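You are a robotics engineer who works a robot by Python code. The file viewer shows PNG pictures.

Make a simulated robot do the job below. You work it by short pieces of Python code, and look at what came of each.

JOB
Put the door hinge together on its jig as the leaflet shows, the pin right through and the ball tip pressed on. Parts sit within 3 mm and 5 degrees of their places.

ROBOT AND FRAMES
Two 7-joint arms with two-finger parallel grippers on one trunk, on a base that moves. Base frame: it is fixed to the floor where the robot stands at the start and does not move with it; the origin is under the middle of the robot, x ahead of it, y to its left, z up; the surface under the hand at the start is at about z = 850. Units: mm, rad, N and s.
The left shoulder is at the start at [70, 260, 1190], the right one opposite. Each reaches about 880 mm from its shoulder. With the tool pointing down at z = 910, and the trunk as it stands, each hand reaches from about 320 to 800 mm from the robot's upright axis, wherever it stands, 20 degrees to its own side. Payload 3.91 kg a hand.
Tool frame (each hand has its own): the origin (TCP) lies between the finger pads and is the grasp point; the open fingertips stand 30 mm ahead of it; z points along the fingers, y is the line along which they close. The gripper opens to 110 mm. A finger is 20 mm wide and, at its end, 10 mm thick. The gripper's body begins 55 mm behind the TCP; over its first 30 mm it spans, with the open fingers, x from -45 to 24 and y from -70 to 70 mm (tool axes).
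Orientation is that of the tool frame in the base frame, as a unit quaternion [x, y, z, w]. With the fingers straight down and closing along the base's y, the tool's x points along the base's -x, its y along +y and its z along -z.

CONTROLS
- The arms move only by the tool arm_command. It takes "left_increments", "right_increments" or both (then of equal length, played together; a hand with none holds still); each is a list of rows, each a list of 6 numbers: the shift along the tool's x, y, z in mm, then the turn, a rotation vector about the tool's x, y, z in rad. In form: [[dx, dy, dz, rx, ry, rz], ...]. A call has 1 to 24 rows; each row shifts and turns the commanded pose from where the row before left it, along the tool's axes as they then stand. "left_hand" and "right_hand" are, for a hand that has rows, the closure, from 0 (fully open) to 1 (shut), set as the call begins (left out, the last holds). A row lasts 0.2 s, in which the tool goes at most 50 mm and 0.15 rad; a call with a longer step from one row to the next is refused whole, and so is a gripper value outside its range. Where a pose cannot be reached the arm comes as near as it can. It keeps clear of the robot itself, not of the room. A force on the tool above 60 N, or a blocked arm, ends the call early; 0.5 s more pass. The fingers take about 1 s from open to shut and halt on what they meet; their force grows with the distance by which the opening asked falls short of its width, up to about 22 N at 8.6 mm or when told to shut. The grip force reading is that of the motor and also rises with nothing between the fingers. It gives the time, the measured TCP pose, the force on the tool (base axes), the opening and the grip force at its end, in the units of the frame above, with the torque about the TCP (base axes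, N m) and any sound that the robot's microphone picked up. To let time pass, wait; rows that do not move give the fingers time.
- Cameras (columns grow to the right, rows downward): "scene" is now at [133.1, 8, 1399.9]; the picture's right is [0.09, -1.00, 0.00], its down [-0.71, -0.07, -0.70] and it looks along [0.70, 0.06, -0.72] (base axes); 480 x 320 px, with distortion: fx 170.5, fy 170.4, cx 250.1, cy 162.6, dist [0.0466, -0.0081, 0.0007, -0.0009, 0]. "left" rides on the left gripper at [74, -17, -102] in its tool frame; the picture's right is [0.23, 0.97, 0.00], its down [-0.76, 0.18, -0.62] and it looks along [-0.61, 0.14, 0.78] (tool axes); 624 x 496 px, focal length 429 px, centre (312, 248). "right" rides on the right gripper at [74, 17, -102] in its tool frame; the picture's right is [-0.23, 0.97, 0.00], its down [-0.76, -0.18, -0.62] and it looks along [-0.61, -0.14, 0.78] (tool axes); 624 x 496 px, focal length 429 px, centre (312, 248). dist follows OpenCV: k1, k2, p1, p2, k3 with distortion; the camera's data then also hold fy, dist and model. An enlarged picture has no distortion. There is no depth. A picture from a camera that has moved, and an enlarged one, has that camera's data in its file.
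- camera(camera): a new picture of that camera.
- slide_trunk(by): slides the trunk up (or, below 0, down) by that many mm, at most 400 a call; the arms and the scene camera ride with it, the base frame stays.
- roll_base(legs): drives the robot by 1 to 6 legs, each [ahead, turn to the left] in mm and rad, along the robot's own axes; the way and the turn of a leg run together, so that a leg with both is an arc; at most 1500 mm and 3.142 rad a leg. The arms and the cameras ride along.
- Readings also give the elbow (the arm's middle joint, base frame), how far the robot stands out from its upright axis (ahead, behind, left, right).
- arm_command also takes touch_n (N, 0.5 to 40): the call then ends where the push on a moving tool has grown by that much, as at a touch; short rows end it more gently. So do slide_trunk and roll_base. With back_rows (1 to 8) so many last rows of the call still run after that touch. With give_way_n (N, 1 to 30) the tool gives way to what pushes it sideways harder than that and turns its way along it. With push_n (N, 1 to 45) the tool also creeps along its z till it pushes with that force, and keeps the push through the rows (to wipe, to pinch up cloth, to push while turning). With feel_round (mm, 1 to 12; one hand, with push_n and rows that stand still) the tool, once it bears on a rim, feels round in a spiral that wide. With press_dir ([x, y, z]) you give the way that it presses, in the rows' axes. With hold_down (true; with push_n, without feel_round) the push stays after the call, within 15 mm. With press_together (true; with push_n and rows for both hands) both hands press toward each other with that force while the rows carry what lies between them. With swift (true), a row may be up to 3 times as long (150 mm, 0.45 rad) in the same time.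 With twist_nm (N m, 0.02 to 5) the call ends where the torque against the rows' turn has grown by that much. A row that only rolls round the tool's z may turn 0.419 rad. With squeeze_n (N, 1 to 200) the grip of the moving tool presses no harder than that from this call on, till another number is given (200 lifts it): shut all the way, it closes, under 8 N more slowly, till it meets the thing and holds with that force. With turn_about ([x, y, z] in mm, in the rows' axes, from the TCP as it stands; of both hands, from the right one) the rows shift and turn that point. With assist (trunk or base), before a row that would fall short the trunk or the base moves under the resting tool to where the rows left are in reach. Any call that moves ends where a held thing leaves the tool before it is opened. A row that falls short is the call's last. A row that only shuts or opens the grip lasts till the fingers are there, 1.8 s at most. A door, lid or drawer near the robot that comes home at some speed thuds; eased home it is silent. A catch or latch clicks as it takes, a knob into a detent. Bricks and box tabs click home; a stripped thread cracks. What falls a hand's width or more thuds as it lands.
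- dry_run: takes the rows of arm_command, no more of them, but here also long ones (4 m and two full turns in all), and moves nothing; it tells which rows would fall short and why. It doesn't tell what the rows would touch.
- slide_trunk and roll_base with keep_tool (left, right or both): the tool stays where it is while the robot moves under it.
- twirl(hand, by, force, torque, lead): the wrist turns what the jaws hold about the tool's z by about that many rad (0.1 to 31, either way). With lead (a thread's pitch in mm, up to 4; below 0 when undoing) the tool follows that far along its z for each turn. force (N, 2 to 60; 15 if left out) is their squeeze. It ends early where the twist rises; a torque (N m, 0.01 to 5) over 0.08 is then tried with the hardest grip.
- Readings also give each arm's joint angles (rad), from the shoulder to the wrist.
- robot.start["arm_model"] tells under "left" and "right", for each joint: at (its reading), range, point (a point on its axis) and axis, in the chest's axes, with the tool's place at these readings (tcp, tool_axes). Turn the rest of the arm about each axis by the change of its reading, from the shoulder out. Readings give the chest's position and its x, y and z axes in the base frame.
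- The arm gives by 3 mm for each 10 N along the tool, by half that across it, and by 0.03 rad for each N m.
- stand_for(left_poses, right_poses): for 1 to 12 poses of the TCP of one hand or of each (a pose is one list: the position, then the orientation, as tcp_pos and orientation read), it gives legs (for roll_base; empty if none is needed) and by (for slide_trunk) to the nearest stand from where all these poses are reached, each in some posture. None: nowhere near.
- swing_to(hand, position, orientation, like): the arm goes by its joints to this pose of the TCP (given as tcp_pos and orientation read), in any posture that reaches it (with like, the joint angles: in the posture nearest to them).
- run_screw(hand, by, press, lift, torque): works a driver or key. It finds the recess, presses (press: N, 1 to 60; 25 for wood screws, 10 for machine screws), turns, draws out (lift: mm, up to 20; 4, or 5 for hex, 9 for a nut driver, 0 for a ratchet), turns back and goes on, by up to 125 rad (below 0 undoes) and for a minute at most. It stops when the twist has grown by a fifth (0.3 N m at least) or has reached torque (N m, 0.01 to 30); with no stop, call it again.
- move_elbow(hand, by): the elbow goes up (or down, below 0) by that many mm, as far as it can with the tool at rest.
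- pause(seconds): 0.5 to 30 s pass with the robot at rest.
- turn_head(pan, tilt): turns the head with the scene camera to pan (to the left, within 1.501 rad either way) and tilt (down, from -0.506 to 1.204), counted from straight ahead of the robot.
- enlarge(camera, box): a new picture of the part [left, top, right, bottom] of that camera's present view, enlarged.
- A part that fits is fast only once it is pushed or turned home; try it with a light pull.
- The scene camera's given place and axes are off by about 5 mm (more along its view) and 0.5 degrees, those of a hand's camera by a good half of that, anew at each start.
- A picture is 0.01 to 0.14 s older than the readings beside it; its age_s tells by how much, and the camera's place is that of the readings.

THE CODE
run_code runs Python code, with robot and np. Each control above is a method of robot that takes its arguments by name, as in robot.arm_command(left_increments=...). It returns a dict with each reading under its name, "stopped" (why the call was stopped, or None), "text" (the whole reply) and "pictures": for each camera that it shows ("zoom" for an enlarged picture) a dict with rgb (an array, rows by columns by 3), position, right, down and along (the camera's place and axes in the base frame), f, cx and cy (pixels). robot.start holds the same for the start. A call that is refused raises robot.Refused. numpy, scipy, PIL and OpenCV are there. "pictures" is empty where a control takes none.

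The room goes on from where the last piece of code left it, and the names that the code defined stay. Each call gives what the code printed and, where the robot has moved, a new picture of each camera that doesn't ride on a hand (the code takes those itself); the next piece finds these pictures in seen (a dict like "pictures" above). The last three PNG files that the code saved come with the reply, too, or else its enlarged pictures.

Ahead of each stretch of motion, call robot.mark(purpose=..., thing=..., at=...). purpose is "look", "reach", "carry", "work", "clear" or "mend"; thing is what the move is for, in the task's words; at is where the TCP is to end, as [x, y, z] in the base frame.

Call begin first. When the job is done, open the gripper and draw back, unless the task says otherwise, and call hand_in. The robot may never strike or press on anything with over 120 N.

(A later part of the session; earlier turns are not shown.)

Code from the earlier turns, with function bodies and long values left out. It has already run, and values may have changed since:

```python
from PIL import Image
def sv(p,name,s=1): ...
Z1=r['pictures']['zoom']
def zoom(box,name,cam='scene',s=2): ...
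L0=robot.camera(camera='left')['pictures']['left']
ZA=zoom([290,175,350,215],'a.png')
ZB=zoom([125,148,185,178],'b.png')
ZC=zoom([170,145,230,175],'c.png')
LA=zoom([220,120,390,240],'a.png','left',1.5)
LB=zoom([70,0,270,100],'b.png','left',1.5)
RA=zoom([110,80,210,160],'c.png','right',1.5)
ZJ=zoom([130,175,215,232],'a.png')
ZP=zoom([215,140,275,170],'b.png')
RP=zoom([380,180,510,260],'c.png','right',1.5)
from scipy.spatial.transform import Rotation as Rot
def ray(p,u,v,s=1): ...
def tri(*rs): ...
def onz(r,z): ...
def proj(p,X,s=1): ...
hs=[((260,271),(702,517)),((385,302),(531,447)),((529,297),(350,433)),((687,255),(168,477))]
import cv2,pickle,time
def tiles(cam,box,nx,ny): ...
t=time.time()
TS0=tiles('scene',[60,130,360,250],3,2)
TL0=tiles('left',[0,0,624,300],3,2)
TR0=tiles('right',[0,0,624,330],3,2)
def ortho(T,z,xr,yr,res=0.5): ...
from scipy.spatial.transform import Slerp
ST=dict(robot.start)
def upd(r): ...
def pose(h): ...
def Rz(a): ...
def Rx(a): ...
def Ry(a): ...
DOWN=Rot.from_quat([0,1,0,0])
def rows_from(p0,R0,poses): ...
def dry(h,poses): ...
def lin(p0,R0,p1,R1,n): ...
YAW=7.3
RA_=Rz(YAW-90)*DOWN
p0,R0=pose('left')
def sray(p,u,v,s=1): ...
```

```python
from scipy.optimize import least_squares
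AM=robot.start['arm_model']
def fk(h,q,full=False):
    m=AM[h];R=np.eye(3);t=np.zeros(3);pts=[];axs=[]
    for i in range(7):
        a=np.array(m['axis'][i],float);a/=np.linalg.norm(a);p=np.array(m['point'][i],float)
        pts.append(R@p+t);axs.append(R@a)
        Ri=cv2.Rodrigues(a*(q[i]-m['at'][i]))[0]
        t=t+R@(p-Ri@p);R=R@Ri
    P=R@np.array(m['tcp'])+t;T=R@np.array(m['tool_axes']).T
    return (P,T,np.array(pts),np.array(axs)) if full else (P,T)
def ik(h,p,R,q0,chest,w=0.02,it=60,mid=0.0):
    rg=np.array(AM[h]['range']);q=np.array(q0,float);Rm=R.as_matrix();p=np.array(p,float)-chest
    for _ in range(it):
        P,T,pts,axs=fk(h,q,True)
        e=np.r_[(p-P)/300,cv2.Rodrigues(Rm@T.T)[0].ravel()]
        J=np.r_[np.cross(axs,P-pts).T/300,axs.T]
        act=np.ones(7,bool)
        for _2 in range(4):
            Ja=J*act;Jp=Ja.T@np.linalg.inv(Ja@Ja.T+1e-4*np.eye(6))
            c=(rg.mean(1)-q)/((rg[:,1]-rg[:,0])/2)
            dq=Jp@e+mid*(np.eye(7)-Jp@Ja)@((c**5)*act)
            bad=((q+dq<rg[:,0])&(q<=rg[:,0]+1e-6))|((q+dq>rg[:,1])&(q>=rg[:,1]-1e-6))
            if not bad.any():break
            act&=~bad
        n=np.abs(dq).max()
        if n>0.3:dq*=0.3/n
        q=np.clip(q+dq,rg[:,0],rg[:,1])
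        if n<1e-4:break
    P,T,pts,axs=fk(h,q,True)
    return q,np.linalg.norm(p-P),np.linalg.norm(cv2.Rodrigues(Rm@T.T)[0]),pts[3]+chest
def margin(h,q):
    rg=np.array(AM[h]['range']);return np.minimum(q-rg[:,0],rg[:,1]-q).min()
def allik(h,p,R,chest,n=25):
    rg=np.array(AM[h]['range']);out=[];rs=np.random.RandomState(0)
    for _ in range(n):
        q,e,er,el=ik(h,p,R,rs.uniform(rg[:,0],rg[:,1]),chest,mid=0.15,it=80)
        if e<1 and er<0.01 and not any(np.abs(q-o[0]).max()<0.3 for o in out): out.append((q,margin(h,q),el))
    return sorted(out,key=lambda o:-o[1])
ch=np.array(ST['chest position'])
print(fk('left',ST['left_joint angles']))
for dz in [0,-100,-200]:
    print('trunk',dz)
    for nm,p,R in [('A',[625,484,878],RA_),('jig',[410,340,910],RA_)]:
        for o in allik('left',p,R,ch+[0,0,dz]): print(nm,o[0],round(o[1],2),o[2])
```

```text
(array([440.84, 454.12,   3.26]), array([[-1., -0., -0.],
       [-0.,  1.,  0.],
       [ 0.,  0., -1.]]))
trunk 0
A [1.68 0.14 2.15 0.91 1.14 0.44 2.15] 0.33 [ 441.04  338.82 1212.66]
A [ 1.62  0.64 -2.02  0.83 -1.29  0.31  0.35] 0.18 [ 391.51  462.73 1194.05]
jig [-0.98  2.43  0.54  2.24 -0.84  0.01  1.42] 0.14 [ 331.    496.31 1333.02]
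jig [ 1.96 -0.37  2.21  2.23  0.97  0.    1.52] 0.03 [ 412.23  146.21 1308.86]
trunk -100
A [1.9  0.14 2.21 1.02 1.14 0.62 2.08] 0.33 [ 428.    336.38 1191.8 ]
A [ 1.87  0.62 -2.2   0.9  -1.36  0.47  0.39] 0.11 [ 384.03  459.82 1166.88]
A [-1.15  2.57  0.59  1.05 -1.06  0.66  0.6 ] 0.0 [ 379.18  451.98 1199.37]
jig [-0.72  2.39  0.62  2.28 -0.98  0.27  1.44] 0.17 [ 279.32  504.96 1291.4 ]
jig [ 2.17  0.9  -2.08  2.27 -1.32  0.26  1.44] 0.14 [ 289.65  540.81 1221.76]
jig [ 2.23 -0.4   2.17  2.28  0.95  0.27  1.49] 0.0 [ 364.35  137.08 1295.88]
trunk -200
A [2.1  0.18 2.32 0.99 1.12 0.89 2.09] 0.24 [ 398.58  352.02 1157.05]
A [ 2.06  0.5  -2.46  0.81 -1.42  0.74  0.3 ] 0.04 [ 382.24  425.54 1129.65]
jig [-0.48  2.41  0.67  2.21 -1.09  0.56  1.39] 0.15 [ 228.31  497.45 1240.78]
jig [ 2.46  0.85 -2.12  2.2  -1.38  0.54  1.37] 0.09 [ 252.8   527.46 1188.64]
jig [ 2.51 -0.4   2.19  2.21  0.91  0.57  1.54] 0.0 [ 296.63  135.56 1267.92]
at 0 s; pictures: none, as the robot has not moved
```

```python
def track(h,q,poses,chest,mid=0.05,verbose=True):
    worst=0;mm=9
    for p,R in poses:
        q,e,er,el=ik(h,p,R,q,chest,mid=mid,it=40);worst=max(worst,e+er*300);mm=min(mm,margin(h,q))
    return q,worst,mm,el
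qL=np.array(ST['left_joint angles']);qR=np.array(ST['right_joint angles'])
for dz in [-100,-150,-200,-250,-300]:
    c=ch+[0,0,dz];q=qL;pp,RR=p0+[0,0,dz],R0
    print('trunk',dz)
    for nm,p,R in [('A',[625,484,878],RA_),('jigA',[470,325,910],RA_),('B',[650,310,878],RA_),('jigB',[410,340,910],RA_)]:
        q,w,mm,el=track('left',q,lin(pp,RR,p,R,8),c);pp,RR=np.array(p),R
        print(' ',nm,q,round(w,1),round(mm,2),el)
```

```text
trunk -100
  A [-1.15  2.57  0.59  1.05 -1.06  0.66  0.6 ] 1.0 0.0 [ 379.18  451.98 1199.37]
  jigA [-0.83  2.48  0.69  2.06 -0.99  0.34  1.37] 0.0 0.01 [ 315.05  476.66 1283.35]
  B [-1.15  2.57  0.94  1.44 -1.11  0.37  0.99] 71.6 0.0 [ 379.99  445.56 1207.81]
  jigB [-0.72  2.39  0.62  2.28 -0.98  0.27  1.44] 41.3 0.0 [ 279.39  505.5  1290.67]
trunk -150
  A [-1.15  2.57  0.79  0.91 -1.36  0.6   0.39] 0.9 0.0 [ 379.94  448.   1154.04]
  jigA [-0.72  2.49  0.71  2.04 -1.05  0.46  1.35] 0.0 0.0 [ 293.92  474.33 1259.73]
  B [-1.15  2.57  1.1   1.37 -1.3   0.37  0.91] 64.9 0.0 [ 379.56  443.38 1162.25]
  jigB [-0.6   2.39  0.66  2.26 -1.04  0.42  1.43] 34.9 0.0 [ 253.41  504.31 1265.91]
trunk -200
  A [-1.08  2.57  0.83  0.89 -1.47  0.6   0.32] 13.2 0.0 [ 370.73  447.33 1127.33]
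  jigA [-0.62  2.51  0.72  1.99 -1.1   0.58  1.3 ] 0.0 0.0 [ 273.39  467.15 1235.06]
  B [-1.15  2.57  1.25  1.3  -1.47  0.34  0.84] 67.8 0.0 [ 378.7   441.87 1116.59]
  jigB [-0.48  2.41  0.67  2.21 -1.09  0.56  1.39] 42.2 0.0 [ 228.75  498.25 1239.75]
trunk -250
  A [-0.96  2.57  0.76  0.95 -1.47  0.65  0.34] 32.8 0.0 [ 353.02  448.58 1109.45]
  jigA [-0.53  2.55  0.71  1.92 -1.16  0.71  1.23] 17.1 0.0 [ 254.11  454.48 1209.42]
  B [-1.05  2.57  1.2   1.32 -1.47  0.42  0.84] 83.8 0.0 [ 364.12  442.32 1096.95]
  jigB [-0.38  2.45  0.67  2.14 -1.14  0.7   1.32] 59.3 0.0 [ 205.95  486.33 1213.13]
trunk -300
  A [-0.86  2.57  0.71  0.99 -1.47  0.69  0.35] 57.0 0.0 [ 333.61  449.56 1087.33]
  jigA [-0.5   2.57  0.81  1.8  -1.34  0.8   1.1 ] 42.8 0.0 [ 248.05  447.65 1168.17]
  B [-0.94  2.57  1.15  1.32 -1.47  0.49  0.83] 103.7 0.0 [ 347.24  442.77 1074.66]
  jigB [-0.29  2.51  0.65  2.04 -1.19  0.84  1.23] 80.5 0.0 [ 185.45  467.5  1186.46]
at 0 s; pictures: none, as the robot has not moved
```

```python
def Rtool(z,x):
    z=np.array(z,float);z/=np.linalg.norm(z);x=np.array(x,float);x-=z*(x@z);x/=np.linalg.norm(x)
    return Rot.from_matrix(np.c_[x,np.cross(z,x),z])
def tilt_dir(az,t):
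    a,t=np.radians(az),np.radians(t);return np.array([np.cos(a)*np.sin(t),np.sin(a)*np.sin(t),-np.cos(t)])
for dz in [0,-100]:
  for az,t in [(-45,45),(-70,45),(-45,30),(-45,60)]:
    for sg in (1,-1):
        R=Rtool(tilt_dir(az,t),[0,0,sg])
        print(dz,az,t,sg,[(o[0],round(o[1],2),o[2]) for o in allik('left',[523,-221,865],R,ch+[0,0,dz],12)][:2])
```

```text
0 -45 45 1 [(array([ 1.05, -0.17, -1.36,  1.37, -0.78, -0.91, -1.51]), np.float64(0.23), array([ 392.68,  165.29, 1013.3 ])), (array([ 1.45, -0.25, -1.9 ,  1.39, -0.66, -0.62, -0.92]), np.float64(0.15), array([ 426.21,  139.39, 1136.77]))]
0 -45 45 -1 [(array([ 0.85, -0.2 , -1.11,  1.38, -0.72, -1.06,  1.27]), np.float64(0.2), array([354.55, 158.27, 959.79])), (array([ 0.67, -0.26, -0.92,  1.41, -0.53, -1.17,  0.84]), np.float64(0.15), array([308.36, 140.64, 919.38]))]
0 -70 45 1 [(array([ 1.2 , -0.1 , -1.5 ,  1.31, -0.73, -0.4 , -1.73]), np.float64(0.3), array([ 418.39,  189.95, 1055.66]))]
0 -70 45 -1 [(array([ 0.99, -0.14, -1.14,  1.27, -0.9 , -0.59,  1.13]), np.float64(0.26), array([386.62, 178.95, 996.31]))]
0 -45 30 1 [(array([ 1.29, -0.32, -1.48,  1.11, -1.11, -0.59, -1.15]), np.float64(0.08), array([ 406.32,  111.03, 1095.43])), (array([ 1.  , -0.36, -1.  ,  1.07, -1.2 , -1.02, -1.57]), np.float64(0.05), array([ 370.58,  104.08, 1017.96]))]
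0 -45 30 -1 [(array([ 0.98, -0.36, -0.96,  1.08, -1.2 , -1.05,  1.54]), np.float64(0.04), array([ 366.84,  102.75, 1012.76]))]
0 -45 60 1 [(array([ 1.02, -0.07, -1.59,  1.5 , -0.15, -0.9 , -1.82]), np.float64(0.33), array([389.62, 203.59, 992.48])), (array([ 0.28, -0.4 , -0.71,  1.5 ,  0.1 , -0.92,  2.97]), np.float64(0.0), array([185.78,  94.  , 868.64]))]
0 -45 60 -1 [(array([ 0.85, -0.07, -1.4 ,  1.5 , -0.11, -0.92,  1.03]), np.float64(0.33), array([355.76, 201.58, 946.51])), (array([ 0.68, -0.12, -1.2 ,  1.5 , -0.06, -0.93,  0.71]), np.float64(0.28), array([312.43, 186.87, 906.77]))]
-100 -45 45 1 [(array([ 1.51, -0.21, -1.58,  1.47, -0.99, -0.64, -0.88]), np.float64(0.19), array([ 432.74,  149.69, 1067.25])), (array([ 1.06, -0.28, -0.98,  1.41, -1.25, -1.07, -1.39]), np.float64(0.12), array([389.92, 130.77, 931.16]))]
-100 -45 45 -1 [(array([ 1.14, -0.25, -1.08,  1.42, -1.23, -0.98,  1.86]), np.float64(0.15), array([402.74, 138.82, 952.57])), (array([ 0.91, -0.35, -0.78,  1.41, -1.25, -1.23,  1.52]), np.float64(0.05), array([359.78, 111.42, 894.5 ]))]
-100 -70 45 1 [(array([ 1.49, -0.1 , -1.58,  1.44, -0.78, -0.28, -1.4 ]), np.float64(0.3), array([ 442.28,  190.54, 1060.27])), (array([ 1.22, -0.14, -1.16,  1.38, -1.08, -0.51, -1.67]), np.float64(0.26), array([422.92, 177.7 , 976.03]))]
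-100 -70 45 -1 []
-100 -45 30 1 [(array([ 1.68, -0.34, -1.69,  1.25, -1.09, -0.23, -0.79]), np.float64(0.06), array([ 415.13,  105.12, 1123.09]))]
-100 -45 30 -1 []
-100 -45 60 1 [(array([ 1.15, -0.09, -1.38,  1.63, -0.6 , -1.  , -1.51]), np.float64(0.31), array([413.96, 195.43, 942.14])), (array([ 1.37, -0.1 , -1.62,  1.63, -0.59, -0.91, -1.19]), np.float64(0.3), array([ 435.68,  190.16, 1014.38]))]
-100 -45 60 -1 [(array([ 0.92, -0.13, -1.15,  1.64, -0.54, -1.09,  1.25]), np.float64(0.27), array([374.62, 184.5 , 875.89])), (array([ 0.77, -0.18, -1.01,  1.64, -0.42, -1.15,  0.93]), np.float64(0.22), array([337.94, 167.06, 837.23]))]
at 0 s; pictures: none, as the robot has not moved
```

```python
EX=Rz(YAW).apply([1,0,0]);EY=Rz(YAW).apply([0,1,0]);EZ=np.array([0,0,1.])
def Rpin(fw,sd):
    # right hand, camera on the right; fw: lean about the pin axis, sd: lean toward the pin's tip
    return Rz(YAW)*Ry(-fw)*Rx(sd)*Rz(90)*DOWN
def Rball(t,roll):
    a=-EY;r=-EZ*np.cos(np.radians(roll))+EX*np.sin(np.radians(roll));t=np.radians(t)
    return Rtool(np.cos(t)*a+np.sin(t)*r,-np.sin(t)*a+np.cos(t)*r)
print(Rpin(25,20).as_matrix())
RB_=Rz(YAW)*Ry(-7)*Rz(-90)*DOWN
for dz in [0,-60,-120]:
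    c=ch+[0,0,dz];print('trunk',dz)
    q=np.array([1.62,0.64,-2.02,0.83,-1.29,0.31,0.35]);pp,RR=np.array([625,484,960]),RA_
    for nm,p,R in [('Ah',[625,484,960],RA_),('A',[625,484,878],RA_),('jigA',[470,325,910],RA_),('B',[650,310,878],RB_),('jigB',[410,340,910],RB_),('ballh',[500,-170,960],Rtool(tilt_dir(-65,55),EZ)),('ball',[518,-210,872],Rtool(tilt_dir(-65,55),EZ)),('up',[500,-170,960],Rtool(tilt_dir(-65,55),EZ)),('press',[430,450,915],Rball(55,0))]:
        q,w,mm,el=track('left',q,lin(pp,RR,p,R,8),c);pp,RR=np.array(p),R
        print(' ',nm,q,round(w,1),round(mm,2),el)
    for fw,sd in [(20,0),(30,0),(20,25),(30,20),(20,35)]:
        q=qR;pp,RR=pose('right');pp=pp+[0,0,dz];o=[]
        R=Rpin(fw,sd)
        for nm,p,R in [('pin',np.array([734,21,858])-20*R.apply([0,0,1]),R),('pre',[465,60,925],Rpin(0,sd)),('in',[440,230,915],Rpin(0,sd))]:
            q,w,mm,el=track('right',q,lin(pp,RR,p,R,8),c);pp,RR=np.array(p),R;o.append((nm,round(w,1),round(mm,2),round(q[3],2)))
        print('  R',fw,sd,[(a,float(b),float(c_),float(d)) for a,b,c_,d in o])
```

```text
[[ 0.26 -0.9   0.35]
 [-0.91 -0.12  0.39]
 [-0.31 -0.42 -0.85]]
trunk 0
  Ah [ 1.83  0.63 -2.16  0.9  -1.35  0.43  0.39] 0.0 0.1 [ 385.18  462.5  1254.15]
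  A [ 1.63  0.64 -2.03  0.83 -1.28  0.32  0.36] 0.0 0.13 [ 391.5   462.72 1195.12]
  jigA [ 1.82  0.8  -2.02  2.   -1.26  0.05  1.29] 0.0 0.18 [ 347.96  512.75 1247.83]
  B [ 1.64  0.49 -1.94  1.19 -1.2   0.09  0.85] 0.0 0.22 [ 417.29  413.9  1202.8 ]
  jigB [ 1.84  0.94 -2.02  2.32 -1.28 -0.17  1.46] 0.0 0.19 [ 311.15  549.32 1241.42]
  ballh [ 1.38  0.1  -1.59  1.77 -0.6  -0.55 -1.42] 0.0 0.05 [ 442.86  267.71 1117.2 ]
  ball [ 1.11  0.   -1.51  1.49 -0.48 -0.53 -1.8 ] 0.0 0.4 [ 409.99  229.57 1023.1 ]
  up [ 1.24  0.1  -1.4   1.76 -0.75 -0.6  -1.52] 0.0 0.42 [ 431.22  266.39 1072.24]
  press [ 1.35  1.38 -1.47  1.76 -1.15  0.47  0.56] 0.0 0.23 [ 169.76  626.36 1171.03]
  R 20 0 [('pin', 483.0, 0.0, 2.2), ('pre', 464.2, 0.0, 2.51), ('in', 447.0, 0.0, 2.51)]
  R 30 0 [('pin', 441.2, 0.0, 2.15), ('pre', 426.1, 0.0, 2.51), ('in', 447.0, 0.0, 2.51)]
  R 20 25 [('pin', 461.4, 0.0, 2.16), ('pre', 438.4, 0.0, 2.51), ('in', 453.8, 0.0, 2.42)]
  R 30 20 [('pin', 424.1, 0.0, 2.13), ('pre', 404.7, 0.0, 2.51), ('in', 467.9, 0.0, 2.43)]
  R 20 35 [('pin', 462.9, 0.0, 2.14), ('pre', 438.2, 0.0, 2.51), ('in', 427.0, 0.0, 2.4)]
trunk -60
  Ah [ 1.96  0.59 -2.29  0.88 -1.39  0.56  0.36] 0.0 0.06 [ 382.19  449.87 1234.51]
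  A [ 1.78  0.64 -2.13  0.9  -1.33  0.4   0.39] 0.0 0.09 [ 386.65  464.4  1179.24]
  jigA [ 2.    0.79 -2.07  2.04 -1.28  0.19  1.32] 0.0 0.14 [ 335.2   510.83 1235.93]
  B [ 1.78  0.49 -2.01  1.25 -1.23  0.19  0.9 ] 0.0 0.2 [ 412.11  414.09 1190.4 ]
  jigB [ 2.05  0.94 -2.05  2.36 -1.3   0.01  1.51] 0.0 0.15 [ 296.21  548.53 1230.29]
  ballh [ 1.54  0.09 -1.58  1.82 -0.69 -0.49 -1.23] 0.0 0.0 [ 449.79  263.99 1119.91]
  ball [ 1.23 -0.   -1.47  1.57 -0.62 -0.54 -1.62] 0.0 0.4 [ 428.07  229.25 1006.7 ]
  up [ 1.42  0.09 -1.41  1.8  -0.83 -0.54 -1.31] 0.0 0.41 [ 446.3   262.37 1077.42]
  press [ 1.63  1.4  -1.59  1.79 -1.27  0.54  0.62] 0.0 0.18 [ 165.87  627.84 1134.97]
  R 20 0 [('pin', 479.2, 0.0, 2.26), ('pre', 462.4, 0.0, 2.51), ('in', 440.4, 0.0, 2.51)]
  R 30 0 [('pin', 434.5, 0.0, 2.21), ('pre', 421.9, 0.0, 2.51), ('in', 440.4, 0.0, 2.51)]
  R 20 25 [('pin', 455.0, 0.0, 2.22), ('pre', 434.0, 0.0, 2.51), ('in', 466.6, 0.0, 2.51)]
  R 30 20 [('pin', 414.7, 0.0, 2.19), ('pre', 397.7, 0.0, 2.51), ('in', 482.1, 0.0, 2.51)]
  R 20 35 [('pin', 455.4, 0.0, 2.2), ('pre', 432.6, 0.0, 2.51), ('in', 436.2, 0.0, 2.49)]
trunk -120
  Ah [ 2.07  0.5  -2.47  0.81 -1.42  0.75  0.29] 0.0 0.04 [ 382.37  424.42 1210.69]
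  A [ 1.91  0.61 -2.25  0.9  -1.37  0.51  0.38] 0.0 0.05 [ 382.93  455.73 1160.62]
  jigA [ 2.17  0.77 -2.1   2.03 -1.3   0.33  1.32] 0.0 0.1 [ 317.85  505.46 1220.85]
  B [ 1.92  0.47 -2.08  1.26 -1.25  0.3   0.91] 0.0 0.17 [ 403.61  408.27 1175.5 ]
  jigB [ 2.24  0.93 -2.06  2.37 -1.33  0.19  1.51] 0.0 0.13 [ 275.18  546.14 1213.1 ]
  ballh [ 1.71  0.09 -1.57  1.83 -0.73 -0.4  -1.08] 0.0 0.0 [ 446.29  261.79 1122.3 ]
  ball [ 1.39 -0.01 -1.47  1.62 -0.71 -0.51 -1.43] 0.0 0.39 [ 442.83  226.65 1004.97]
  up [ 1.61  0.08 -1.43  1.82 -0.86 -0.43 -1.14] 0.0 0.4 [ 449.46  260.36 1088.82]
  press [ 1.91  1.38 -1.71  1.8  -1.38  0.62  0.66] 0.0 0.08 [ 167.02  626.36 1099.66]
  R 20 0 [('pin', 482.3, 0.0, 2.31), ('pre', 467.7, 0.0, 2.51), ('in', 440.7, 0.0, 2.51)]
  R 30 0 [('pin', 435.0, 0.0, 2.26), ('pre', 425.0, 0.0, 2.51), ('in', 440.7, 0.0, 2.51)]
  R 20 25 [('pin', 456.0, 0.0, 2.27), ('pre', 437.2, 0.0, 2.51), ('in', 485.5, 0.0, 2.51)]
  R 30 20 [('pin', 412.8, 0.0, 2.24), ('pre', 398.7, 0.0, 2.51), ('in', 388.2, 0.0, 2.51)]
  R 20 35 [('pin', 455.2, 0.0, 2.24), ('pre', 434.6, 0.0, 2.51), ('in', 450.5, 0.0, 2.51)]
at 0 s; pictures: none, as the robot has not moved
```

```python
for dz in [0,-60,-120]:
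    c=ch+[0,0,dz];print('trunk',dz)
    for fw,sd in [(20,0),(30,0),(35,0),(20,25),(30,20),(20,35),(30,30)]:
        q=qR;pp,RR=pose('right');pp=pp+[0,0,dz];o=[]
        R=Rpin(fw,sd)
        for nm,p,R in [('pin',np.array([734,21,858])-20*R.apply([0,0,1]),R),('pre',[465,60,925],Rpin(0,sd)),('in',[440,230,915],Rpin(0,sd))]:
            q,w,mm,el=track('right',q,lin(pp,RR,p,R,8),c);pp,RR=np.array(p),R;o.append((nm,round(w,1),round(mm,2),round(q[3],2)))
        print('  R',fw,sd,[(a,float(b),float(c_),float(d)) for a,b,c_,d in o])
qg=np.array([ 1.83,0.63,-2.16,0.9,-1.35,0.43,0.39])
for t in np.linspace(0,1,11):
    P,T,pts,_=fk('left',qL+(qg-qL)*t,True);print(P+ch,T[:,2],pts[3]+ch)
```

```text
trunk 0
  R 20 0 [('pin', 483.0, 0.0, 2.2), ('pre', 464.2, 0.0, 2.51), ('in', 447.0, 0.0, 2.51)]
  R 30 0 [('pin', 441.2, 0.0, 2.15), ('pre', 426.1, 0.0, 2.51), ('in', 447.0, 0.0, 2.51)]
  R 35 0 [('pin', 422.4, 0.0, 2.12), ('pre', 408.6, 0.0, 2.51), ('in', 447.0, 0.0, 2.51)]
  R 20 25 [('pin', 461.4, 0.0, 2.16), ('pre', 438.4, 0.0, 2.51), ('in', 453.8, 0.0, 2.42)]
  R 30 20 [('pin', 424.1, 0.0, 2.13), ('pre', 404.7, 0.0, 2.51), ('in', 467.9, 0.0, 2.43)]
  R 20 35 [('pin', 462.9, 0.0, 2.14), ('pre', 438.2, 0.0, 2.51), ('in', 427.0, 0.0, 2.4)]
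  R 30 30 [('pin', 425.1, 0.0, 2.11), ('pre', 403.5, 0.0, 2.51), ('in', 440.2, 0.0, 2.41)]
trunk -60
  R 20 0 [('pin', 479.2, 0.0, 2.26), ('pre', 462.4, 0.0, 2.51), ('in', 440.4, 0.0, 2.51)]
  R 30 0 [('pin', 434.5, 0.0, 2.21), ('pre', 421.9, 0.0, 2.51), ('in', 440.4, 0.0, 2.51)]
  R 35 0 [('pin', 414.0, 0.0, 2.18), ('pre', 402.9, 0.0, 2.51), ('in', 440.4, 0.0, 2.51)]
  R 20 25 [('pin', 455.0, 0.0, 2.22), ('pre', 434.0, 0.0, 2.51), ('in', 466.6, 0.0, 2.51)]
  R 30 20 [('pin', 414.7, 0.0, 2.19), ('pre', 397.7, 0.0, 2.51), ('in', 482.1, 0.0, 2.51)]
  R 20 35 [('pin', 455.4, 0.0, 2.2), ('pre', 432.6, 0.0, 2.51), ('in', 436.2, 0.0, 2.49)]
  R 30 30 [('pin', 414.3, 0.0, 2.17), ('pre', 395.1, 0.0, 2.51), ('in', 451.3, 0.0, 2.51)]
trunk -120
  R 20 0 [('pin', 482.3, 0.0, 2.31), ('pre', 467.7, 0.0, 2.51), ('in', 440.7, 0.0, 2.51)]
  R 30 0 [('pin', 435.0, 0.0, 2.26), ('pre', 425.0, 0.0, 2.51), ('in', 440.7, 0.0, 2.51)]
  R 35 0 [('pin', 412.9, 0.0, 2.24), ('pre', 404.7, 0.0, 2.51), ('in', 440.7, 0.0, 2.51)]
  R 20 25 [('pin', 456.0, 0.0, 2.27), ('pre', 437.2, 0.0, 2.51), ('in', 485.5, 0.0, 2.51)]
  R 30 20 [('pin', 412.8, 0.0, 2.24), ('pre', 398.7, 0.0, 2.51), ('in', 388.2, 0.0, 2.51)]
  R 20 35 [('pin', 455.2, 0.0, 2.24), ('pre', 434.6, 0.0, 2.51), ('in', 450.5, 0.0, 2.51)]
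  R 30 30 [('pin', 411.2, 0.0, 2.22), ('pre', 394.7, 0.0, 2.51), ('in', 468.0, 0.0, 2.51)]
[ 441.24  454.62 1192.96] [-0.  0. -1.] [ 190.43  493.87 1464.07]
[ 407.65  552.15 1186.63] [ 0.12 -0.1  -0.99] [ 125.92  548.71 1430.55]
[ 371.58  621.18 1141.56] [ 0.21 -0.21 -0.96] [  80.52  592.1  1374.33]
[ 350.99  653.62 1068.89] [ 0.26 -0.32 -0.91] [  61.72  622.04 1305.25]
[354.44 649.33 987.42] [ 0.26 -0.44 -0.86] [  72.26  637.36 1235.43]
[380.17 616.17 915.6 ] [ 0.22 -0.53 -0.82] [ 109.69  637.84 1176.95]
[420.4  567.85 865.6 ] [ 0.13 -0.58 -0.8 ] [ 166.94  624.16 1139.68]
[467.56 520.25 842.5 ] [ 0.03 -0.56 -0.83] [ 233.85  597.73 1129.63]
[518.22 486.93 848.02] [-0.04 -0.46 -0.89] [ 299.14  560.49 1148.21]
[572.07 475.21 885.74] [-0.06 -0.26 -0.96] [ 352.25  514.64 1192.4 ]
[626.42 483.92 963.28] [ 0.01  0.   -1.  ] [ 384.93  462.41 1255.64]
at 0 s; pictures: none, as the robot has not moved
```

```python
def Rpin(fw,sd): return Rz(YAW)*Ry(-fw)*Rx(sd)*Rz(-90)*DOWN
for dz in [0,-100]:
    c=ch+[0,0,dz];print('trunk',dz)
    for fw,sd in [(20,0),(30,0),(35,0),(20,25),(30,20),(20,35),(30,30)]:
        q=qR;pp,RR=pose('right');pp=pp+[0,0,dz];o=[]
        R=Rpin(fw,sd)
        for nm,p,R in [('pin',np.array([734,21,858])-20*R.apply([0,0,1]),R),('pre',[465,60,925],Rpin(0,sd)),('in',[440,230,915],Rpin(0,sd))]:
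            q,w,mm,el=track('right',q,lin(pp,RR,p,R,8),c);pp,RR=np.array(p),R;o.append((nm,round(w,1),round(mm,2),round(q[3],2)))
        print('  R',fw,sd,[(a,float(b),float(c_),float(d)) for a,b,c_,d in o])
for tp in [[600,484,1060],[560,500,1050],[520,520,1050],[560,500,1120],[500,540,1100],[480,560,1020]]:
    for q0 in ([1.9,0.6,-2.2,1.2,-1.35,0.4,0.6],[1.7,1.1,-1.7,1.4,-1.46,0.4,0.6]):
        qg,e,er,el=ik('left',tp,RA_,q0,ch)
        Ps=np.array([fk('left',qL+(qg-qL)*t)[0]+ch for t in np.linspace(0,1,21)])
        a=Ps[0];d=(Ps[-1]-a);tt=np.clip((Ps-a)@d/(d@d),0,1)
        print(tp,qg,round(e,1),'minz',Ps[:,2].min().round(),'dev',np.linalg.norm(Ps-a-tt[:,None]*d,axis=1).max().round())
```

```text
trunk 0
  R 20 0 [('pin', 0.0, 0.01, 0.42), ('pre', 0.0, 0.1, 1.55), ('in', 86.0, 0.0, 1.17)]
  R 30 0 [('pin', 0.0, 0.17, 0.74), ('pre', 0.0, 0.22, 1.55), ('in', 86.0, 0.0, 1.17)]
  R 35 0 [('pin', 0.0, 0.17, 0.88), ('pre', 0.0, 0.22, 1.55), ('in', 86.0, 0.0, 1.17)]
  R 20 25 [('pin', 0.0, 0.15, 0.69), ('pre', 0.0, 0.42, 1.74), ('in', 0.0, 0.08, 1.28)]
  R 30 20 [('pin', 0.0, 0.15, 0.95), ('pre', 0.0, 0.44, 1.71), ('in', 0.0, 0.02, 1.21)]
  R 20 35 [('pin', 0.0, 0.14, 0.68), ('pre', 0.0, 0.49, 1.78), ('in', 0.0, 0.2, 1.38)]
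  R 30 30 [('pin', 0.0, 0.15, 0.95), ('pre', 0.0, 0.51, 1.76), ('in', 0.0, 0.15, 1.34)]
trunk -100
  R 20 0 [('pin', 0.0, 0.04, 0.52), ('pre', 0.0, 0.12, 1.58), ('in', 84.0, 0.0, 1.21)]
  R 30 0 [('pin', 0.0, 0.16, 0.85), ('pre', 0.0, 0.23, 1.58), ('in', 84.0, 0.0, 1.21)]
  R 35 0 [('pin', 0.0, 0.16, 0.98), ('pre', 0.0, 0.23, 1.58), ('in', 84.0, 0.0, 1.21)]
  R 20 25 [('pin', 0.0, 0.14, 0.81), ('pre', 0.0, 0.45, 1.78), ('in', 0.0, 0.1, 1.34)]
  R 30 20 [('pin', 0.0, 0.14, 1.06), ('pre', 0.0, 0.44, 1.75), ('in', 0.0, 0.03, 1.27)]
  R 20 35 [('pin', 0.0, 0.14, 0.83), ('pre', 0.0, 0.53, 1.83), ('in', 0.0, 0.21, 1.45)]
  R 30 30 [('pin', 0.0, 0.14, 1.07), ('pre', 0.0, 0.51, 1.81), ('in', 0.0, 0.16, 1.4)]
[600, 484, 1060] [ 2.07  0.65 -2.27  1.04 -1.46  0.53  0.4 ] 0.0 minz 899.0 dev 263.0
[600, 484, 1060] [ 2.07  0.65 -2.26  1.03 -1.46  0.52  0.4 ] 0.0 minz 900.0 dev 263.0
[560, 500, 1050] [ 2.12  0.8  -2.22  1.26 -1.46  0.42  0.49] 0.0 minz 923.0 dev 240.0
[560, 500, 1050] [ 2.12  0.8  -2.22  1.27 -1.46  0.43  0.49] 0.0 minz 923.0 dev 240.0
[520, 520, 1050] [ 2.21  0.92 -2.27  1.43 -1.47  0.39  0.52] 0.0 minz 938.0 dev 217.0
[520, 520, 1050] [ 2.22  0.92 -2.28  1.43 -1.45  0.4   0.53] 0.0 minz 938.0 dev 217.0
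[560, 500, 1120] [ 2.29  0.69 -2.44  1.19 -1.47  0.63  0.42] 0.0 minz 934.0 dev 250.0
[560, 500, 1120] [ 2.29  0.69 -2.44  1.19 -1.46  0.63  0.42] 0.0 minz 934.0 dev 250.0
[500, 540, 1100] [ 2.42  0.88 -2.49  1.43 -1.45  0.52  0.46] 0.0 minz 951.0 dev 202.0
[500, 540, 1100] [ 2.42  0.89 -2.48  1.43 -1.46  0.52  0.46] 0.0 minz 952.0 dev 203.0
[480, 560, 1020] [ 2.23  1.07 -2.3   1.51 -1.46  0.31  0.47] 0.0 minz 935.0 dev 193.0
[480, 560, 1020] [ 2.24  1.07 -2.31  1.51 -1.46  0.31  0.48] 0.0 minz 935.0 dev 192.0
at 0 s; pictures: none, as the robot has not moved
```

```python
def show(r,h=None):
    upd(r)
    print('t',r.get('t'),'stopped:',r.get('stopped'))
    for hh in (['left','right'] if h is None else [h]):
        print(hh,np.array(ST[hh+'_tcp_pos']),np.round(ST[hh+'_orientation'],4).tolist(),'F',ST[hh+'_ft_force'],'T',ST[hh+'_torque'],'open',ST[hh+'_opening'],'grip',ST[hh+'_grasp_force'],'q',ST[hh+'_joint angles'])
    ex=[l for l in r['text'].split('\n') if not any(l.startswith(k) for k in ['t:','left_','right_','trunk travel','robot x','stands out','chest','head pan'])]
    if ex: print(' | '.join(ex))
    print('chest',ST['chest position'],'base',ST['robot x, y, heading'])
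for tp in [[570,500,1050],[520,520,1050],[480,560,1020]]:
    qg,e,er,el=ik('left',tp,RA_,[1.9,0.6,-2.2,1.2,-1.35,0.4,0.6],ch)
    robot.mark(purpose='reach',thing='three-knuckle hinge leaf',at=tp)
    try:
        r=robot.swing_to(hand='left',position=tp,orientation=RA_.as_quat().tolist(),like=qg.tolist());show(r);break
    except robot.Refused as e: print('refused',tp,e)
L1=robot.camera(camera='left')['pictures']['left']; sv(L1,'a.png',1.5)
```

```text
t 5.3 stopped: None
left [ 569.2  500.3 1048.4] [0.66, 0.751, -0.002, 0.0] F [0.6, -0.2, 0.8] T [0.01, 0.01, 0.0] open 110.2 grip 0.0 q [2.1, 0.771, -2.217, 1.192, -1.473, 0.442, 0.447]
right [ 456.2  -34.3 1206.8] [0.0, 1.0, 0.0, 0.0] F [-0.1, -0.3, 0.0] T [0.02, 0.02, 0.0] open 109.9 grip 0.1 q [2.58, 0.023, -2.115, 1.684, -0.922, 0.944, -3.014]
chest [-0.2, 1.3, 1188.9] base [-2.4, -1.3, -0.004]
at 5 s; pictures: scene, a.png
```

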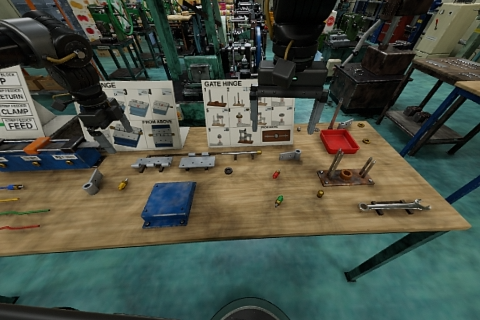

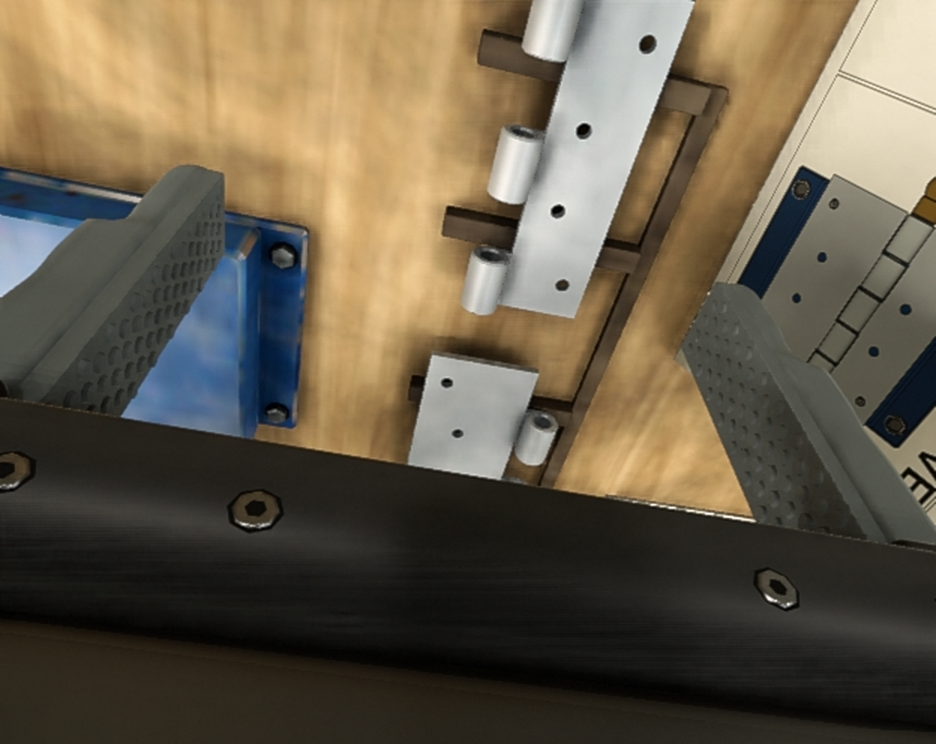

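```python
TL1=tiles('left',[120,0,624,330],3,2)
zoom([76,112,126,152],'a.png')
LC=zoom([290,0,480,215],'b.png','left',1.5)
LD=zoom([130,130,390,320],'c.png','left',1.5)
```

```text
at 5 s; pictures: a.png, b.png, c.png
```

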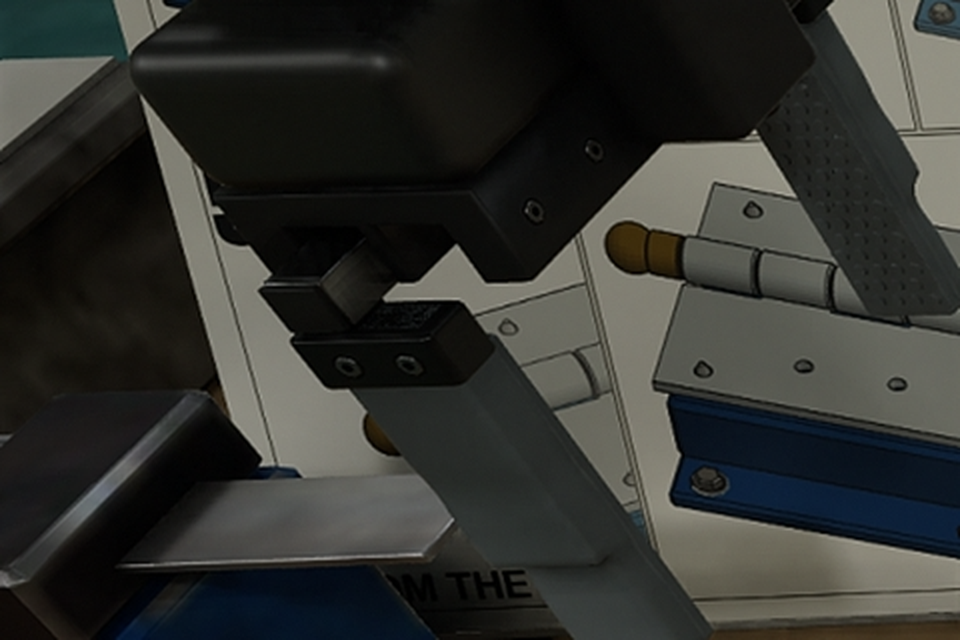

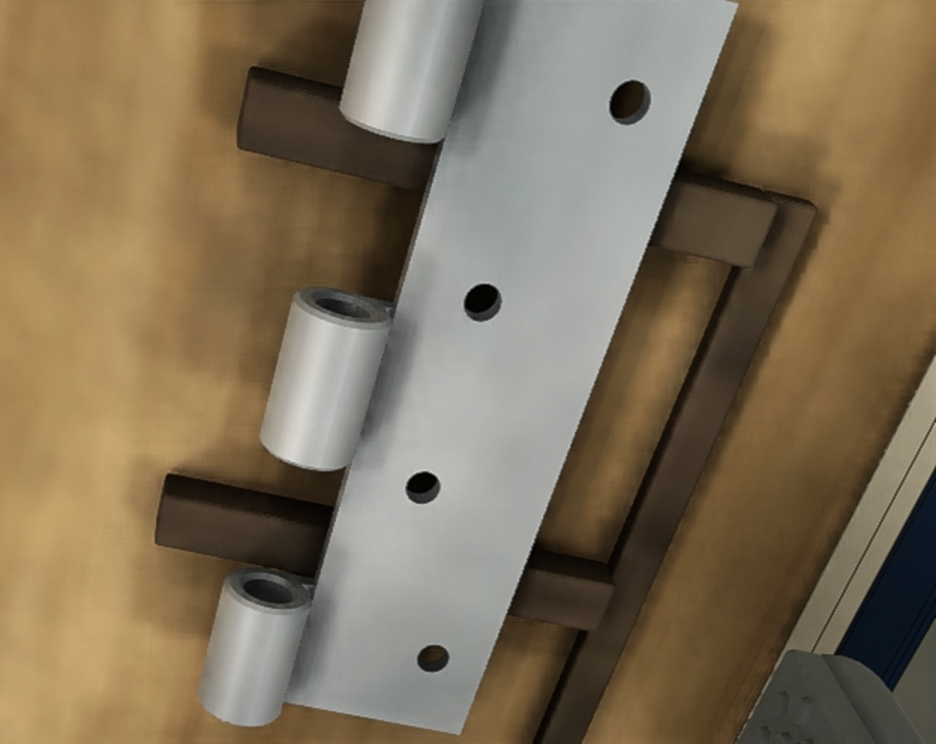

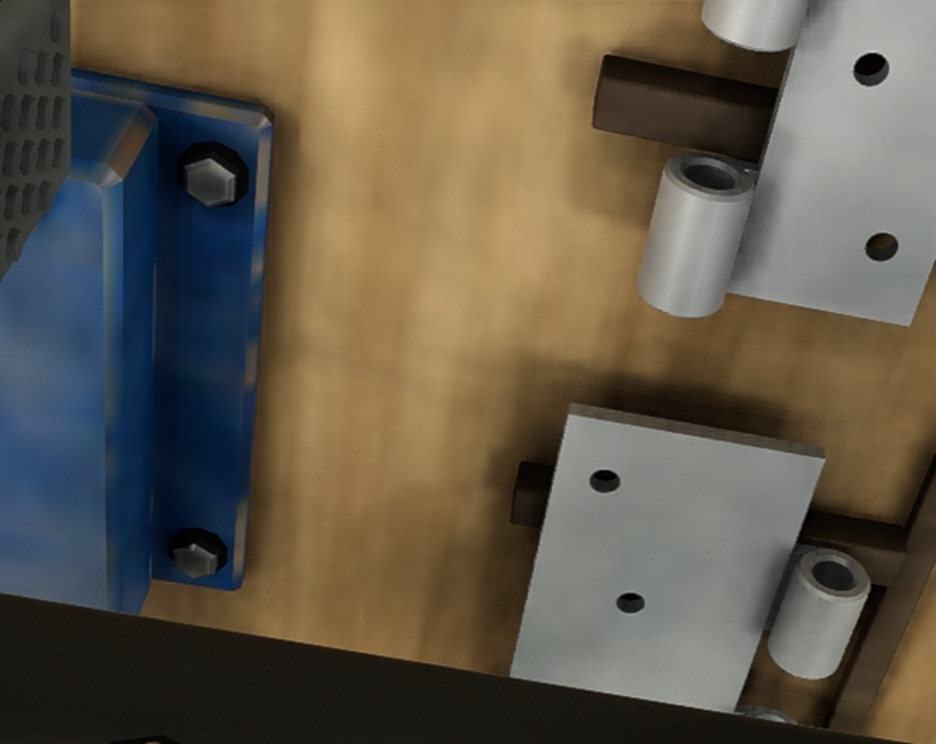

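```python
CAL={'scene':np.zeros(6),'left':np.zeros(6),'right':np.zeros(6)}
def camof(p):
    if 'cam' in p: return p['cam']
    return 'scene' if p['rgb'].shape[1]==480 else None
for p in [L0,L1,LA,LB,LC,LD]+TL0+TL1: p['cam']='left'
for p in [R0_ for R0_ in [RA,RP]+TR0]: p['cam']='right'
def Cmat(p):
    M=np.c_[p['right'],p['down'],p['along']];U,_,V=np.linalg.svd(M);return U@V
def cor(p,cal=None,extra=None):
    c=(cal or CAL)[camof(p)]
    if extra is not None:c=c+extra
    M=Cmat(p);q=dict(p);q['position']=np.array(p['position'],float)+M@c[:3]
    M=M@cv2.Rodrigues(np.array(c[3:],float))[0];q['right'],q['down'],q['along']=M.T;return q
def cray(p,u,v,s=1): return ray(cor(p),u,v,s)
def cproj(p,X,s=1): return proj(cor(p),X,s)
def vkey(p): return (camof(p),)+tuple(np.round(p['position'],1))
OBS=[]
def ob(name,p,u,v,s,sig=0.00035):
    OBS.append(dict(n=name,cam=camof(p),key=vkey(p),M=Cmat(p),o=np.array(p['position'],float),xy=np.array([(u/s-p['cx'])/p['f'],(v/s-p['cy'])/p['f']]),sig=sig))
for i,(a,b,c) in enumerate([((260,271),(702,517),(630,102)),((385,302),(531,447),(482.5,302)),((529,297),(350,433),(423,487.5)),((687,255),(168,477),(433,658.5))]):
    ob('leaf:Ah%d'%i,ZB,*a,2);ob('leaf:Ah%d'%i,LA,*b,1.5);ob('leaf:Ah%d'%i,LC,*c,1.5)
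ob('leaf:Ac0',ZB,212,244,2,.0006);ob('leaf:Ac0',LA,777,569,1.5,.0006);ob('leaf:Ac0',LC,738,4,1.5,.0006)
ob('leaf:Ac1',ZB,767,223,2,.0006);ob('leaf:Ac1',LA,84,518,1.5,.0006);ob('leaf:Ac1',LC,461,734,1.5,.0006)
ob('leaf:Bh0',ZC,213,411,2);ob('leaf:Bh0',LD,605,481,1.5);ob('leaf:Bh0',L0,271,238,1.5,.001)
ob('leaf:Bh1',ZC,365,368,2);ob('leaf:Bh1',LD,630,603,1.5)
ob('leaf:Bh2',ZC,505.5,362.5,2);ob('leaf:Bh3',ZC,639.5,394,2)
ob('leaf:Bc0',ZC,136,445,2,.0006);ob('leaf:Bc0',LD,568,416,1.5,.0006);ob('leaf:Bc0',LB,592,701,1.5,.0006)
ob('leaf:Bc1',ZC,187,288,2,.0006);ob('leaf:Bc1',LD,825,459,1.5,.0006)
ob('peg:0',ZJ,297,114.5,2);ob('peg:0',LB,734,229,1.5);ob('peg:1',ZJ,647,99,2);ob('peg:1',LB,101,172,1.5)
ob('peg:2',ZJ,181.5,389.5,2);ob('peg:3',ZJ,578,370,2)
ob('bolt:0',LB,759,337,1.5,.0007);ob('bolt:0',LD,209,181,1.5,.0007);ob('bolt:1',LB,215,288,1.5,.0007);ob('bolt:1',LD,195,560,1.5,.0007)
ob('ball',ZA,493,290,2);ob('ball',RA,454,401,1.5)
def tmatch(Ta,Tb,z,xr,yr,tag,step=25,half=24,srch=14,res=0.6,thr=0.8):
    A=ortho([cor(p) for p in Ta],z,xr,yr,res);B=ortho([cor(p) for p in Tb],z,xr,yr,res)
    def prep(I):
        f=I.astype(np.float32)+1;hsv=cv2.cvtColor(I,cv2.COLOR_RGB2HSV)
        wood=((hsv[...,0]>11)&(hsv[...,0]<26)&(hsv[...,1]>70)&(hsv[...,1]<190)&(hsv[...,2]>55)).astype(np.uint8)
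        wood=cv2.morphologyEx(wood,cv2.MORPH_CLOSE,np.ones((3,3),np.uint8))
        I2=cv2.inpaint(I,(I.sum(2)==0).astype(np.uint8)*wood,2,cv2.INPAINT_TELEA)
        g=np.log(I2.astype(np.float32).mean(2)+5);w=wood.astype(np.float32)
        bl=lambda s:cv2.GaussianBlur(g*w,(0,0),s)/(cv2.GaussianBlur(w,(0,0),s)+1e-4)
        return bl(1.5)-bl(8),cv2.erode(wood,np.ones((7,7),np.uint8))
    a,ma=prep(A);b,mb=prep(B);out=[]
    st=int(step/res);h=int(half/res);sr=int(srch/res)
    for i in range(h+sr,a.shape[0]-h-sr,st):
        for j in range(h+sr,a.shape[1]-h-sr,st):
            if ma[i-h:i+h+1,j-h:j+h+1].mean()<0.995 or mb[i-h:i+h+1,j-h:j+h+1].mean()<0.995: continue
            c=cv2.matchTemplate(b[i-h-sr:i+h+sr+1,j-h-sr:j+h+sr+1],a[i-h:i+h+1,j-h:j+h+1],cv2.TM_CCOEFF_NORMED)
            ii,jj=np.unravel_index(c.argmax(),c.shape)
            if c.max()<thr or min(ii,jj)==0 or max(ii,jj)==2*sr: continue
            g=np.array([c[ii+1,jj]-c[ii-1,jj],c[ii,jj+1]-c[ii,jj-1]])/2
            hx=(c[ii+1,jj+1]+c[ii-1,jj-1]-c[ii+1,jj-1]-c[ii-1,jj+1])/4
            H=np.array([[c[ii+1,jj]+c[ii-1,jj]-2*c[ii,jj],hx],[hx,c[ii,jj+1]+c[ii,jj-1]-2*c[ii,jj]]])
            d=-np.linalg.solve(H,g)
            if np.abs(d).max()>1.5: continue
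            Pa=np.array([xr[1]-i*res,yr[1]-j*res,z]);Pb=Pa-np.array([ii-sr+d[0],jj-sr+d[1],0])*res
            nm='table:%s_%d_%d'%(tag,i,j)
            for P,T in((Pa,Ta),(Pb,Tb)):
                u,v=cproj(T[0],P);ob(nm,T[0],u,v,1,0.0012)
            out.append(np.r_[Pa[:2],(Pb-Pa)[:2],c.max()])
    return np.array(out)
for Ta,Tb,tag in [(TS0,TL0,'sl0'),(TS0,TR0,'sr0'),(TS0,TL1,'sl1'),(TL0,TL1,'l0l1')]:
    m=tmatch(Ta,Tb,836,[330,790],[-330,720],tag,half=18,step=22);print(tag,len(m));
    if len(m):print(m[::max(1,len(m)//6)])
```

```text
sl0 68
[[758.2  364.2    3.34  -1.31   0.92]
 [628.6  666.6    3.17   8.68   0.93]
 [585.4  385.8   -1.25  -1.22   0.91]
 [563.8  429.    -1.54   0.34   0.91]
 [542.2  472.2   -1.84   0.7    0.97]
 [477.4  472.2   -3.96   0.21   0.98]
 [434.2  558.6   -4.17   2.86   0.94]]
sr0 177
[[ 758.2   -24.6     4.71    0.81    0.97]
 [ 671.8    61.8     3.21    2.4     0.88]
 [ 628.6  -154.2     0.94   -0.76    0.97]
 [ 585.4  -197.4     0.1    -1.12    0.94]
 [ 542.2    83.4     0.54    1.95    0.99]
 [ 499.     18.6    -0.43    1.19    0.99]
 [ 434.2  -240.6    -2.28   -0.82    0.99]]
sl1 14
[[758.2  342.6    6.63 -10.27   0.95]
 [585.4  385.8   -1.66  -9.53   0.81]
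 [563.8  407.4   -2.62  -7.71   0.93]
 [563.8  364.2   -2.45 -10.33   0.95]
 [542.2  472.2   -3.4   -5.3    0.92]
 [520.6  472.2   -4.32  -4.89   0.96]
 [499.   450.6   -5.16  -6.81   0.94]]
l0l1 25
[[758.2  342.6    3.6   -8.44   0.97]
 [736.6  342.6    3.28  -8.2    0.96]
 [563.8  472.2   -0.41  -5.86   0.81]
 [563.8  364.2   -0.55  -7.62   0.97]
 [542.2  450.6   -1.53  -6.07   0.98]
 [520.6  429.    -1.72  -6.38   0.99]
 [477.4  450.6   -2.38  -6.22   0.99]]
at 5 s; pictures: none, as the robot has not moved
```

```python
from scipy.sparse import lil_matrix
INIT={'table':836,'leaf':853,'peg':890,'bolt':848}
def BA(verbose=True,vs=(0.25,0.0005)):
    global CAL,PT,ZG,VC
    cams=['scene','left','right'];keys=sorted(set(o['key'] for o in OBS));names=sorted(set(o['n'] for o in OBS))
    groups=sorted(set(n.split(':')[0] for n in names if ':' in n))
    iv={k:18+6*i for i,k in enumerate(keys)};n0=18+6*len(keys);ig={g:n0+i for i,g in enumerate(groups)};n0+=len(groups)
    x0=np.zeros(n0+3*len(names))
    for i,c in enumerate(cams):x0[6*i:6*i+6]=CAL[c]
    for g in groups:x0[ig[g]]=INIT.get(g,880)
    idx={}
    for i,n in enumerate(names):
        rs=[(o['o'],o['M']@np.r_[o['xy'],1]/np.linalg.norm(np.r_[o['xy'],1])) for o in OBS if o['n']==n];k=n0+3*i
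        if ':' in n: g=n.split(':')[0];x0[k:k+3]=onz(rs[0],x0[ig[g]]);idx[n]=[k,k+1,ig[g]]
        else: x0[k:k+3]=tri(*rs)[0];idx[n]=[k,k+1,k+2]
    IP=np.array([idx[o['n']] for o in OBS]);IC=np.array([6*cams.index(o['cam']) for o in OBS])[:,None]+np.arange(6);IV=np.array([iv[o['key']] for o in OBS])[:,None]+np.arange(6)
    M=np.array([o['M'] for o in OBS]);O=np.array([o['o'] for o in OBS]);XY=np.array([o['xy'] for o in OBS]);SG=np.array([o['sig'] for o in OBS])[:,None]
    pri=np.r_[[3,3,5]+[.006]*3,([2,2,3]+[.004]*3)*2,([vs[0]]*3+[vs[1]]*3)*len(keys)]
    def f(Pv,Cv):
        d=np.einsum('nji,nj->ni',M,Pv-O)-Cv[:,:3];d=Rot.from_rotvec(Cv[:,3:]).inv().apply(d)
        return (d[:,:2]/d[:,2:]-XY)/SG
    x=x0.copy();N=len(x)
    for it in range(15):
        Pv=x[IP];Cv=x[IC]+x[IV];r=f(Pv,Cv);w=1/np.sqrt(1+(r**2).sum(1)/4)
        J=np.zeros((len(OBS),2,N));ar=np.arange(len(OBS))
        for k in range(3):
            e=np.zeros(3);e[k]=1e-3;J[ar,:,IP[:,k]]+=(f(Pv+e,Cv)-r)/1e-3
        for k in range(6):
            e=np.zeros(6);e[k]=1e-3 if k<3 else 1e-6;d=(f(Pv,Cv+e)-r)/e[k];J[ar,:,IC[:,k]]+=d;J[ar,:,IV[:,k]]+=d
        J=(J*w[:,None,None]).reshape(-1,N);rr=(r*w[:,None]).ravel()
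        import scipy.sparse as sp
        Js=sp.csr_matrix(J);H=(Js.T@Js).toarray()+1e-9*np.eye(N);g=J.T@rr;k=np.arange(len(pri));H[k,k]+=1/pri**2;g[k]+=x[k]/pri**2
        dx=-np.linalg.solve(H,g);x+=dx
        if np.abs(dx).max()<2e-3:break
    sd=np.sqrt(np.diag(np.linalg.inv(H)))
    CAL={c:x[6*i:6*i+6].copy() for i,c in enumerate(cams)};PT={n:x[idx[n]] for n in names};ZG={g:x[ig[g]] for g in groups};VC={k:x[iv[k]:iv[k]+6] for k in keys}
    if verbose:
        for i,c in enumerate(cams):print(c,CAL[c][:3],np.degrees(CAL[c][3:]),'sd',sd[6*i:6*i+3],np.degrees(sd[6*i+3:6*i+6]))
        print({g:(round(float(ZG[g]),2),round(float(sd[ig[g]]),2)) for g in groups})
        for k in keys:print(k,VC[k][:3],np.degrees(VC[k][3:]))
        rn=np.linalg.norm(f(x[IP],x[IC]+x[IV]),axis=1)
        print('table rms',np.sqrt(np.mean([v**2 for v,o in zip(rn,OBS) if o['n'].startswith('table')])))
        for n in names:
            if not n.startswith('table'):print(n,PT[n],'sd',sd[idx[n]],[round(float(v),1) for v,o in zip(rn,OBS) if o['n']==n])
BA()
```

```text
scene [ 2.75  0.75 -3.98] [ 0.37 -0.32  0.23] sd [1.39 1.42 1.86] [0.08 0.1  0.1 ]
left [-0.19  1.02  3.59] [ 0.03 -0.32 -0.22] sd [0.69 1.18 1.39] [0.08 0.1  0.11]
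right [ 0.43 -0.16 -1.39] [0.16 0.02 0.  ] sd [1.28 1.33 1.61] [0.12 0.12 0.11]
{'bolt': (862.2, 1.96), 'leaf': (866.79, 1.95), 'peg': (898.22, 1.89), 'table': (849.77, 1.95)}
('left', np.float64(367.7), np.float64(435.9), np.float64(1296.2)) [ 0.01 -0.01  0.05] [-0.    0.01 -0.03]
('left', np.float64(544.8), np.float64(571.1), np.float64(1152.3)) [-0.01  0.02 -0.03] [ 0.   -0.01  0.03]
('right', np.float64(382.4), np.float64(-17.5), np.float64(1309.0)) [ 0.01 -0.   -0.01] [0. 0. 0.]
('scene', np.float64(133.1), np.float64(8.0), np.float64(1399.9)) [ 0.02  0.01 -0.01] [ 0. -0.  0.]
table rms 0.24130588461990177
ball [ 518.08 -216.09  870.65] sd [1.46 1.77 2.06] [0.2, 0.2]
bolt:0 [510.6  387.26 862.2 ] sd [0.42 0.45 1.96] [1.2, 0.7]
bolt:1 [526.57 277.86 862.2 ] sd [0.52 0.57 1.96] [1.0, 1.4]
leaf:Ac0 [640.09 557.14 866.79] sd [0.61 0.64 1.95] [0.4, 0.4, 0.2]
leaf:Ac1 [661.93 409.   866.79] sd [0.56 0.53 1.95] [0.8, 1.0, 0.8]
leaf:Ah0 [630.87 537.78 866.79] sd [0.56 0.59 1.95] [1.5, 1.0, 0.4]
leaf:Ah1 [622.48 498.15 866.79] sd [0.51 0.52 1.95] [1.1, 1.2, 0.5]
leaf:Ah2 [627.99 460.55 866.79] sd [0.49 0.49 1.95] [0.6, 1.1, 0.3]
leaf:Ah3 [647.35 424.95 866.79] sd [0.51 0.49 1.95] [1.3, 0.7, 0.0]
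leaf:Bc0 [599.38 359.01 866.79] sd [0.48 0.49 1.95] [0.6, 0.9, 1.9]
leaf:Bc1 [659.87 368.2  866.79] sd [0.57 0.56 1.95] [0.7, 0.2]
leaf:Bh0 [613.8  343.41 866.79] sd [0.48 0.49 1.95] [0.7, 0.4, 0.5]
leaf:Bh1 [633.03 307.74 866.79] sd [0.54 0.56 1.95] [0.1, 0.0]
leaf:Bh2 [638.4  270.08 866.79] sd [0.7  0.64 1.95] [0.0]
leaf:Bh3 [629.85 230.48 866.79] sd [0.74 0.69 1.95] [0.0]
peg:0 [481.2  384.51 898.22] sd [0.39 0.38 1.89] [1.4, 0.7]
peg:1 [497.68 271.74 898.22] sd [0.48 0.5  1.89] [0.9, 0.5]
peg:2 [382.41 370.57 898.22] sd [0.58 0.56 1.89] [0.0]
peg:3 [398.92 257.66 898.22] sd [0.63 0.61 1.89] [0.0]
at 5 s; pictures: none, as the robot has not moved
```

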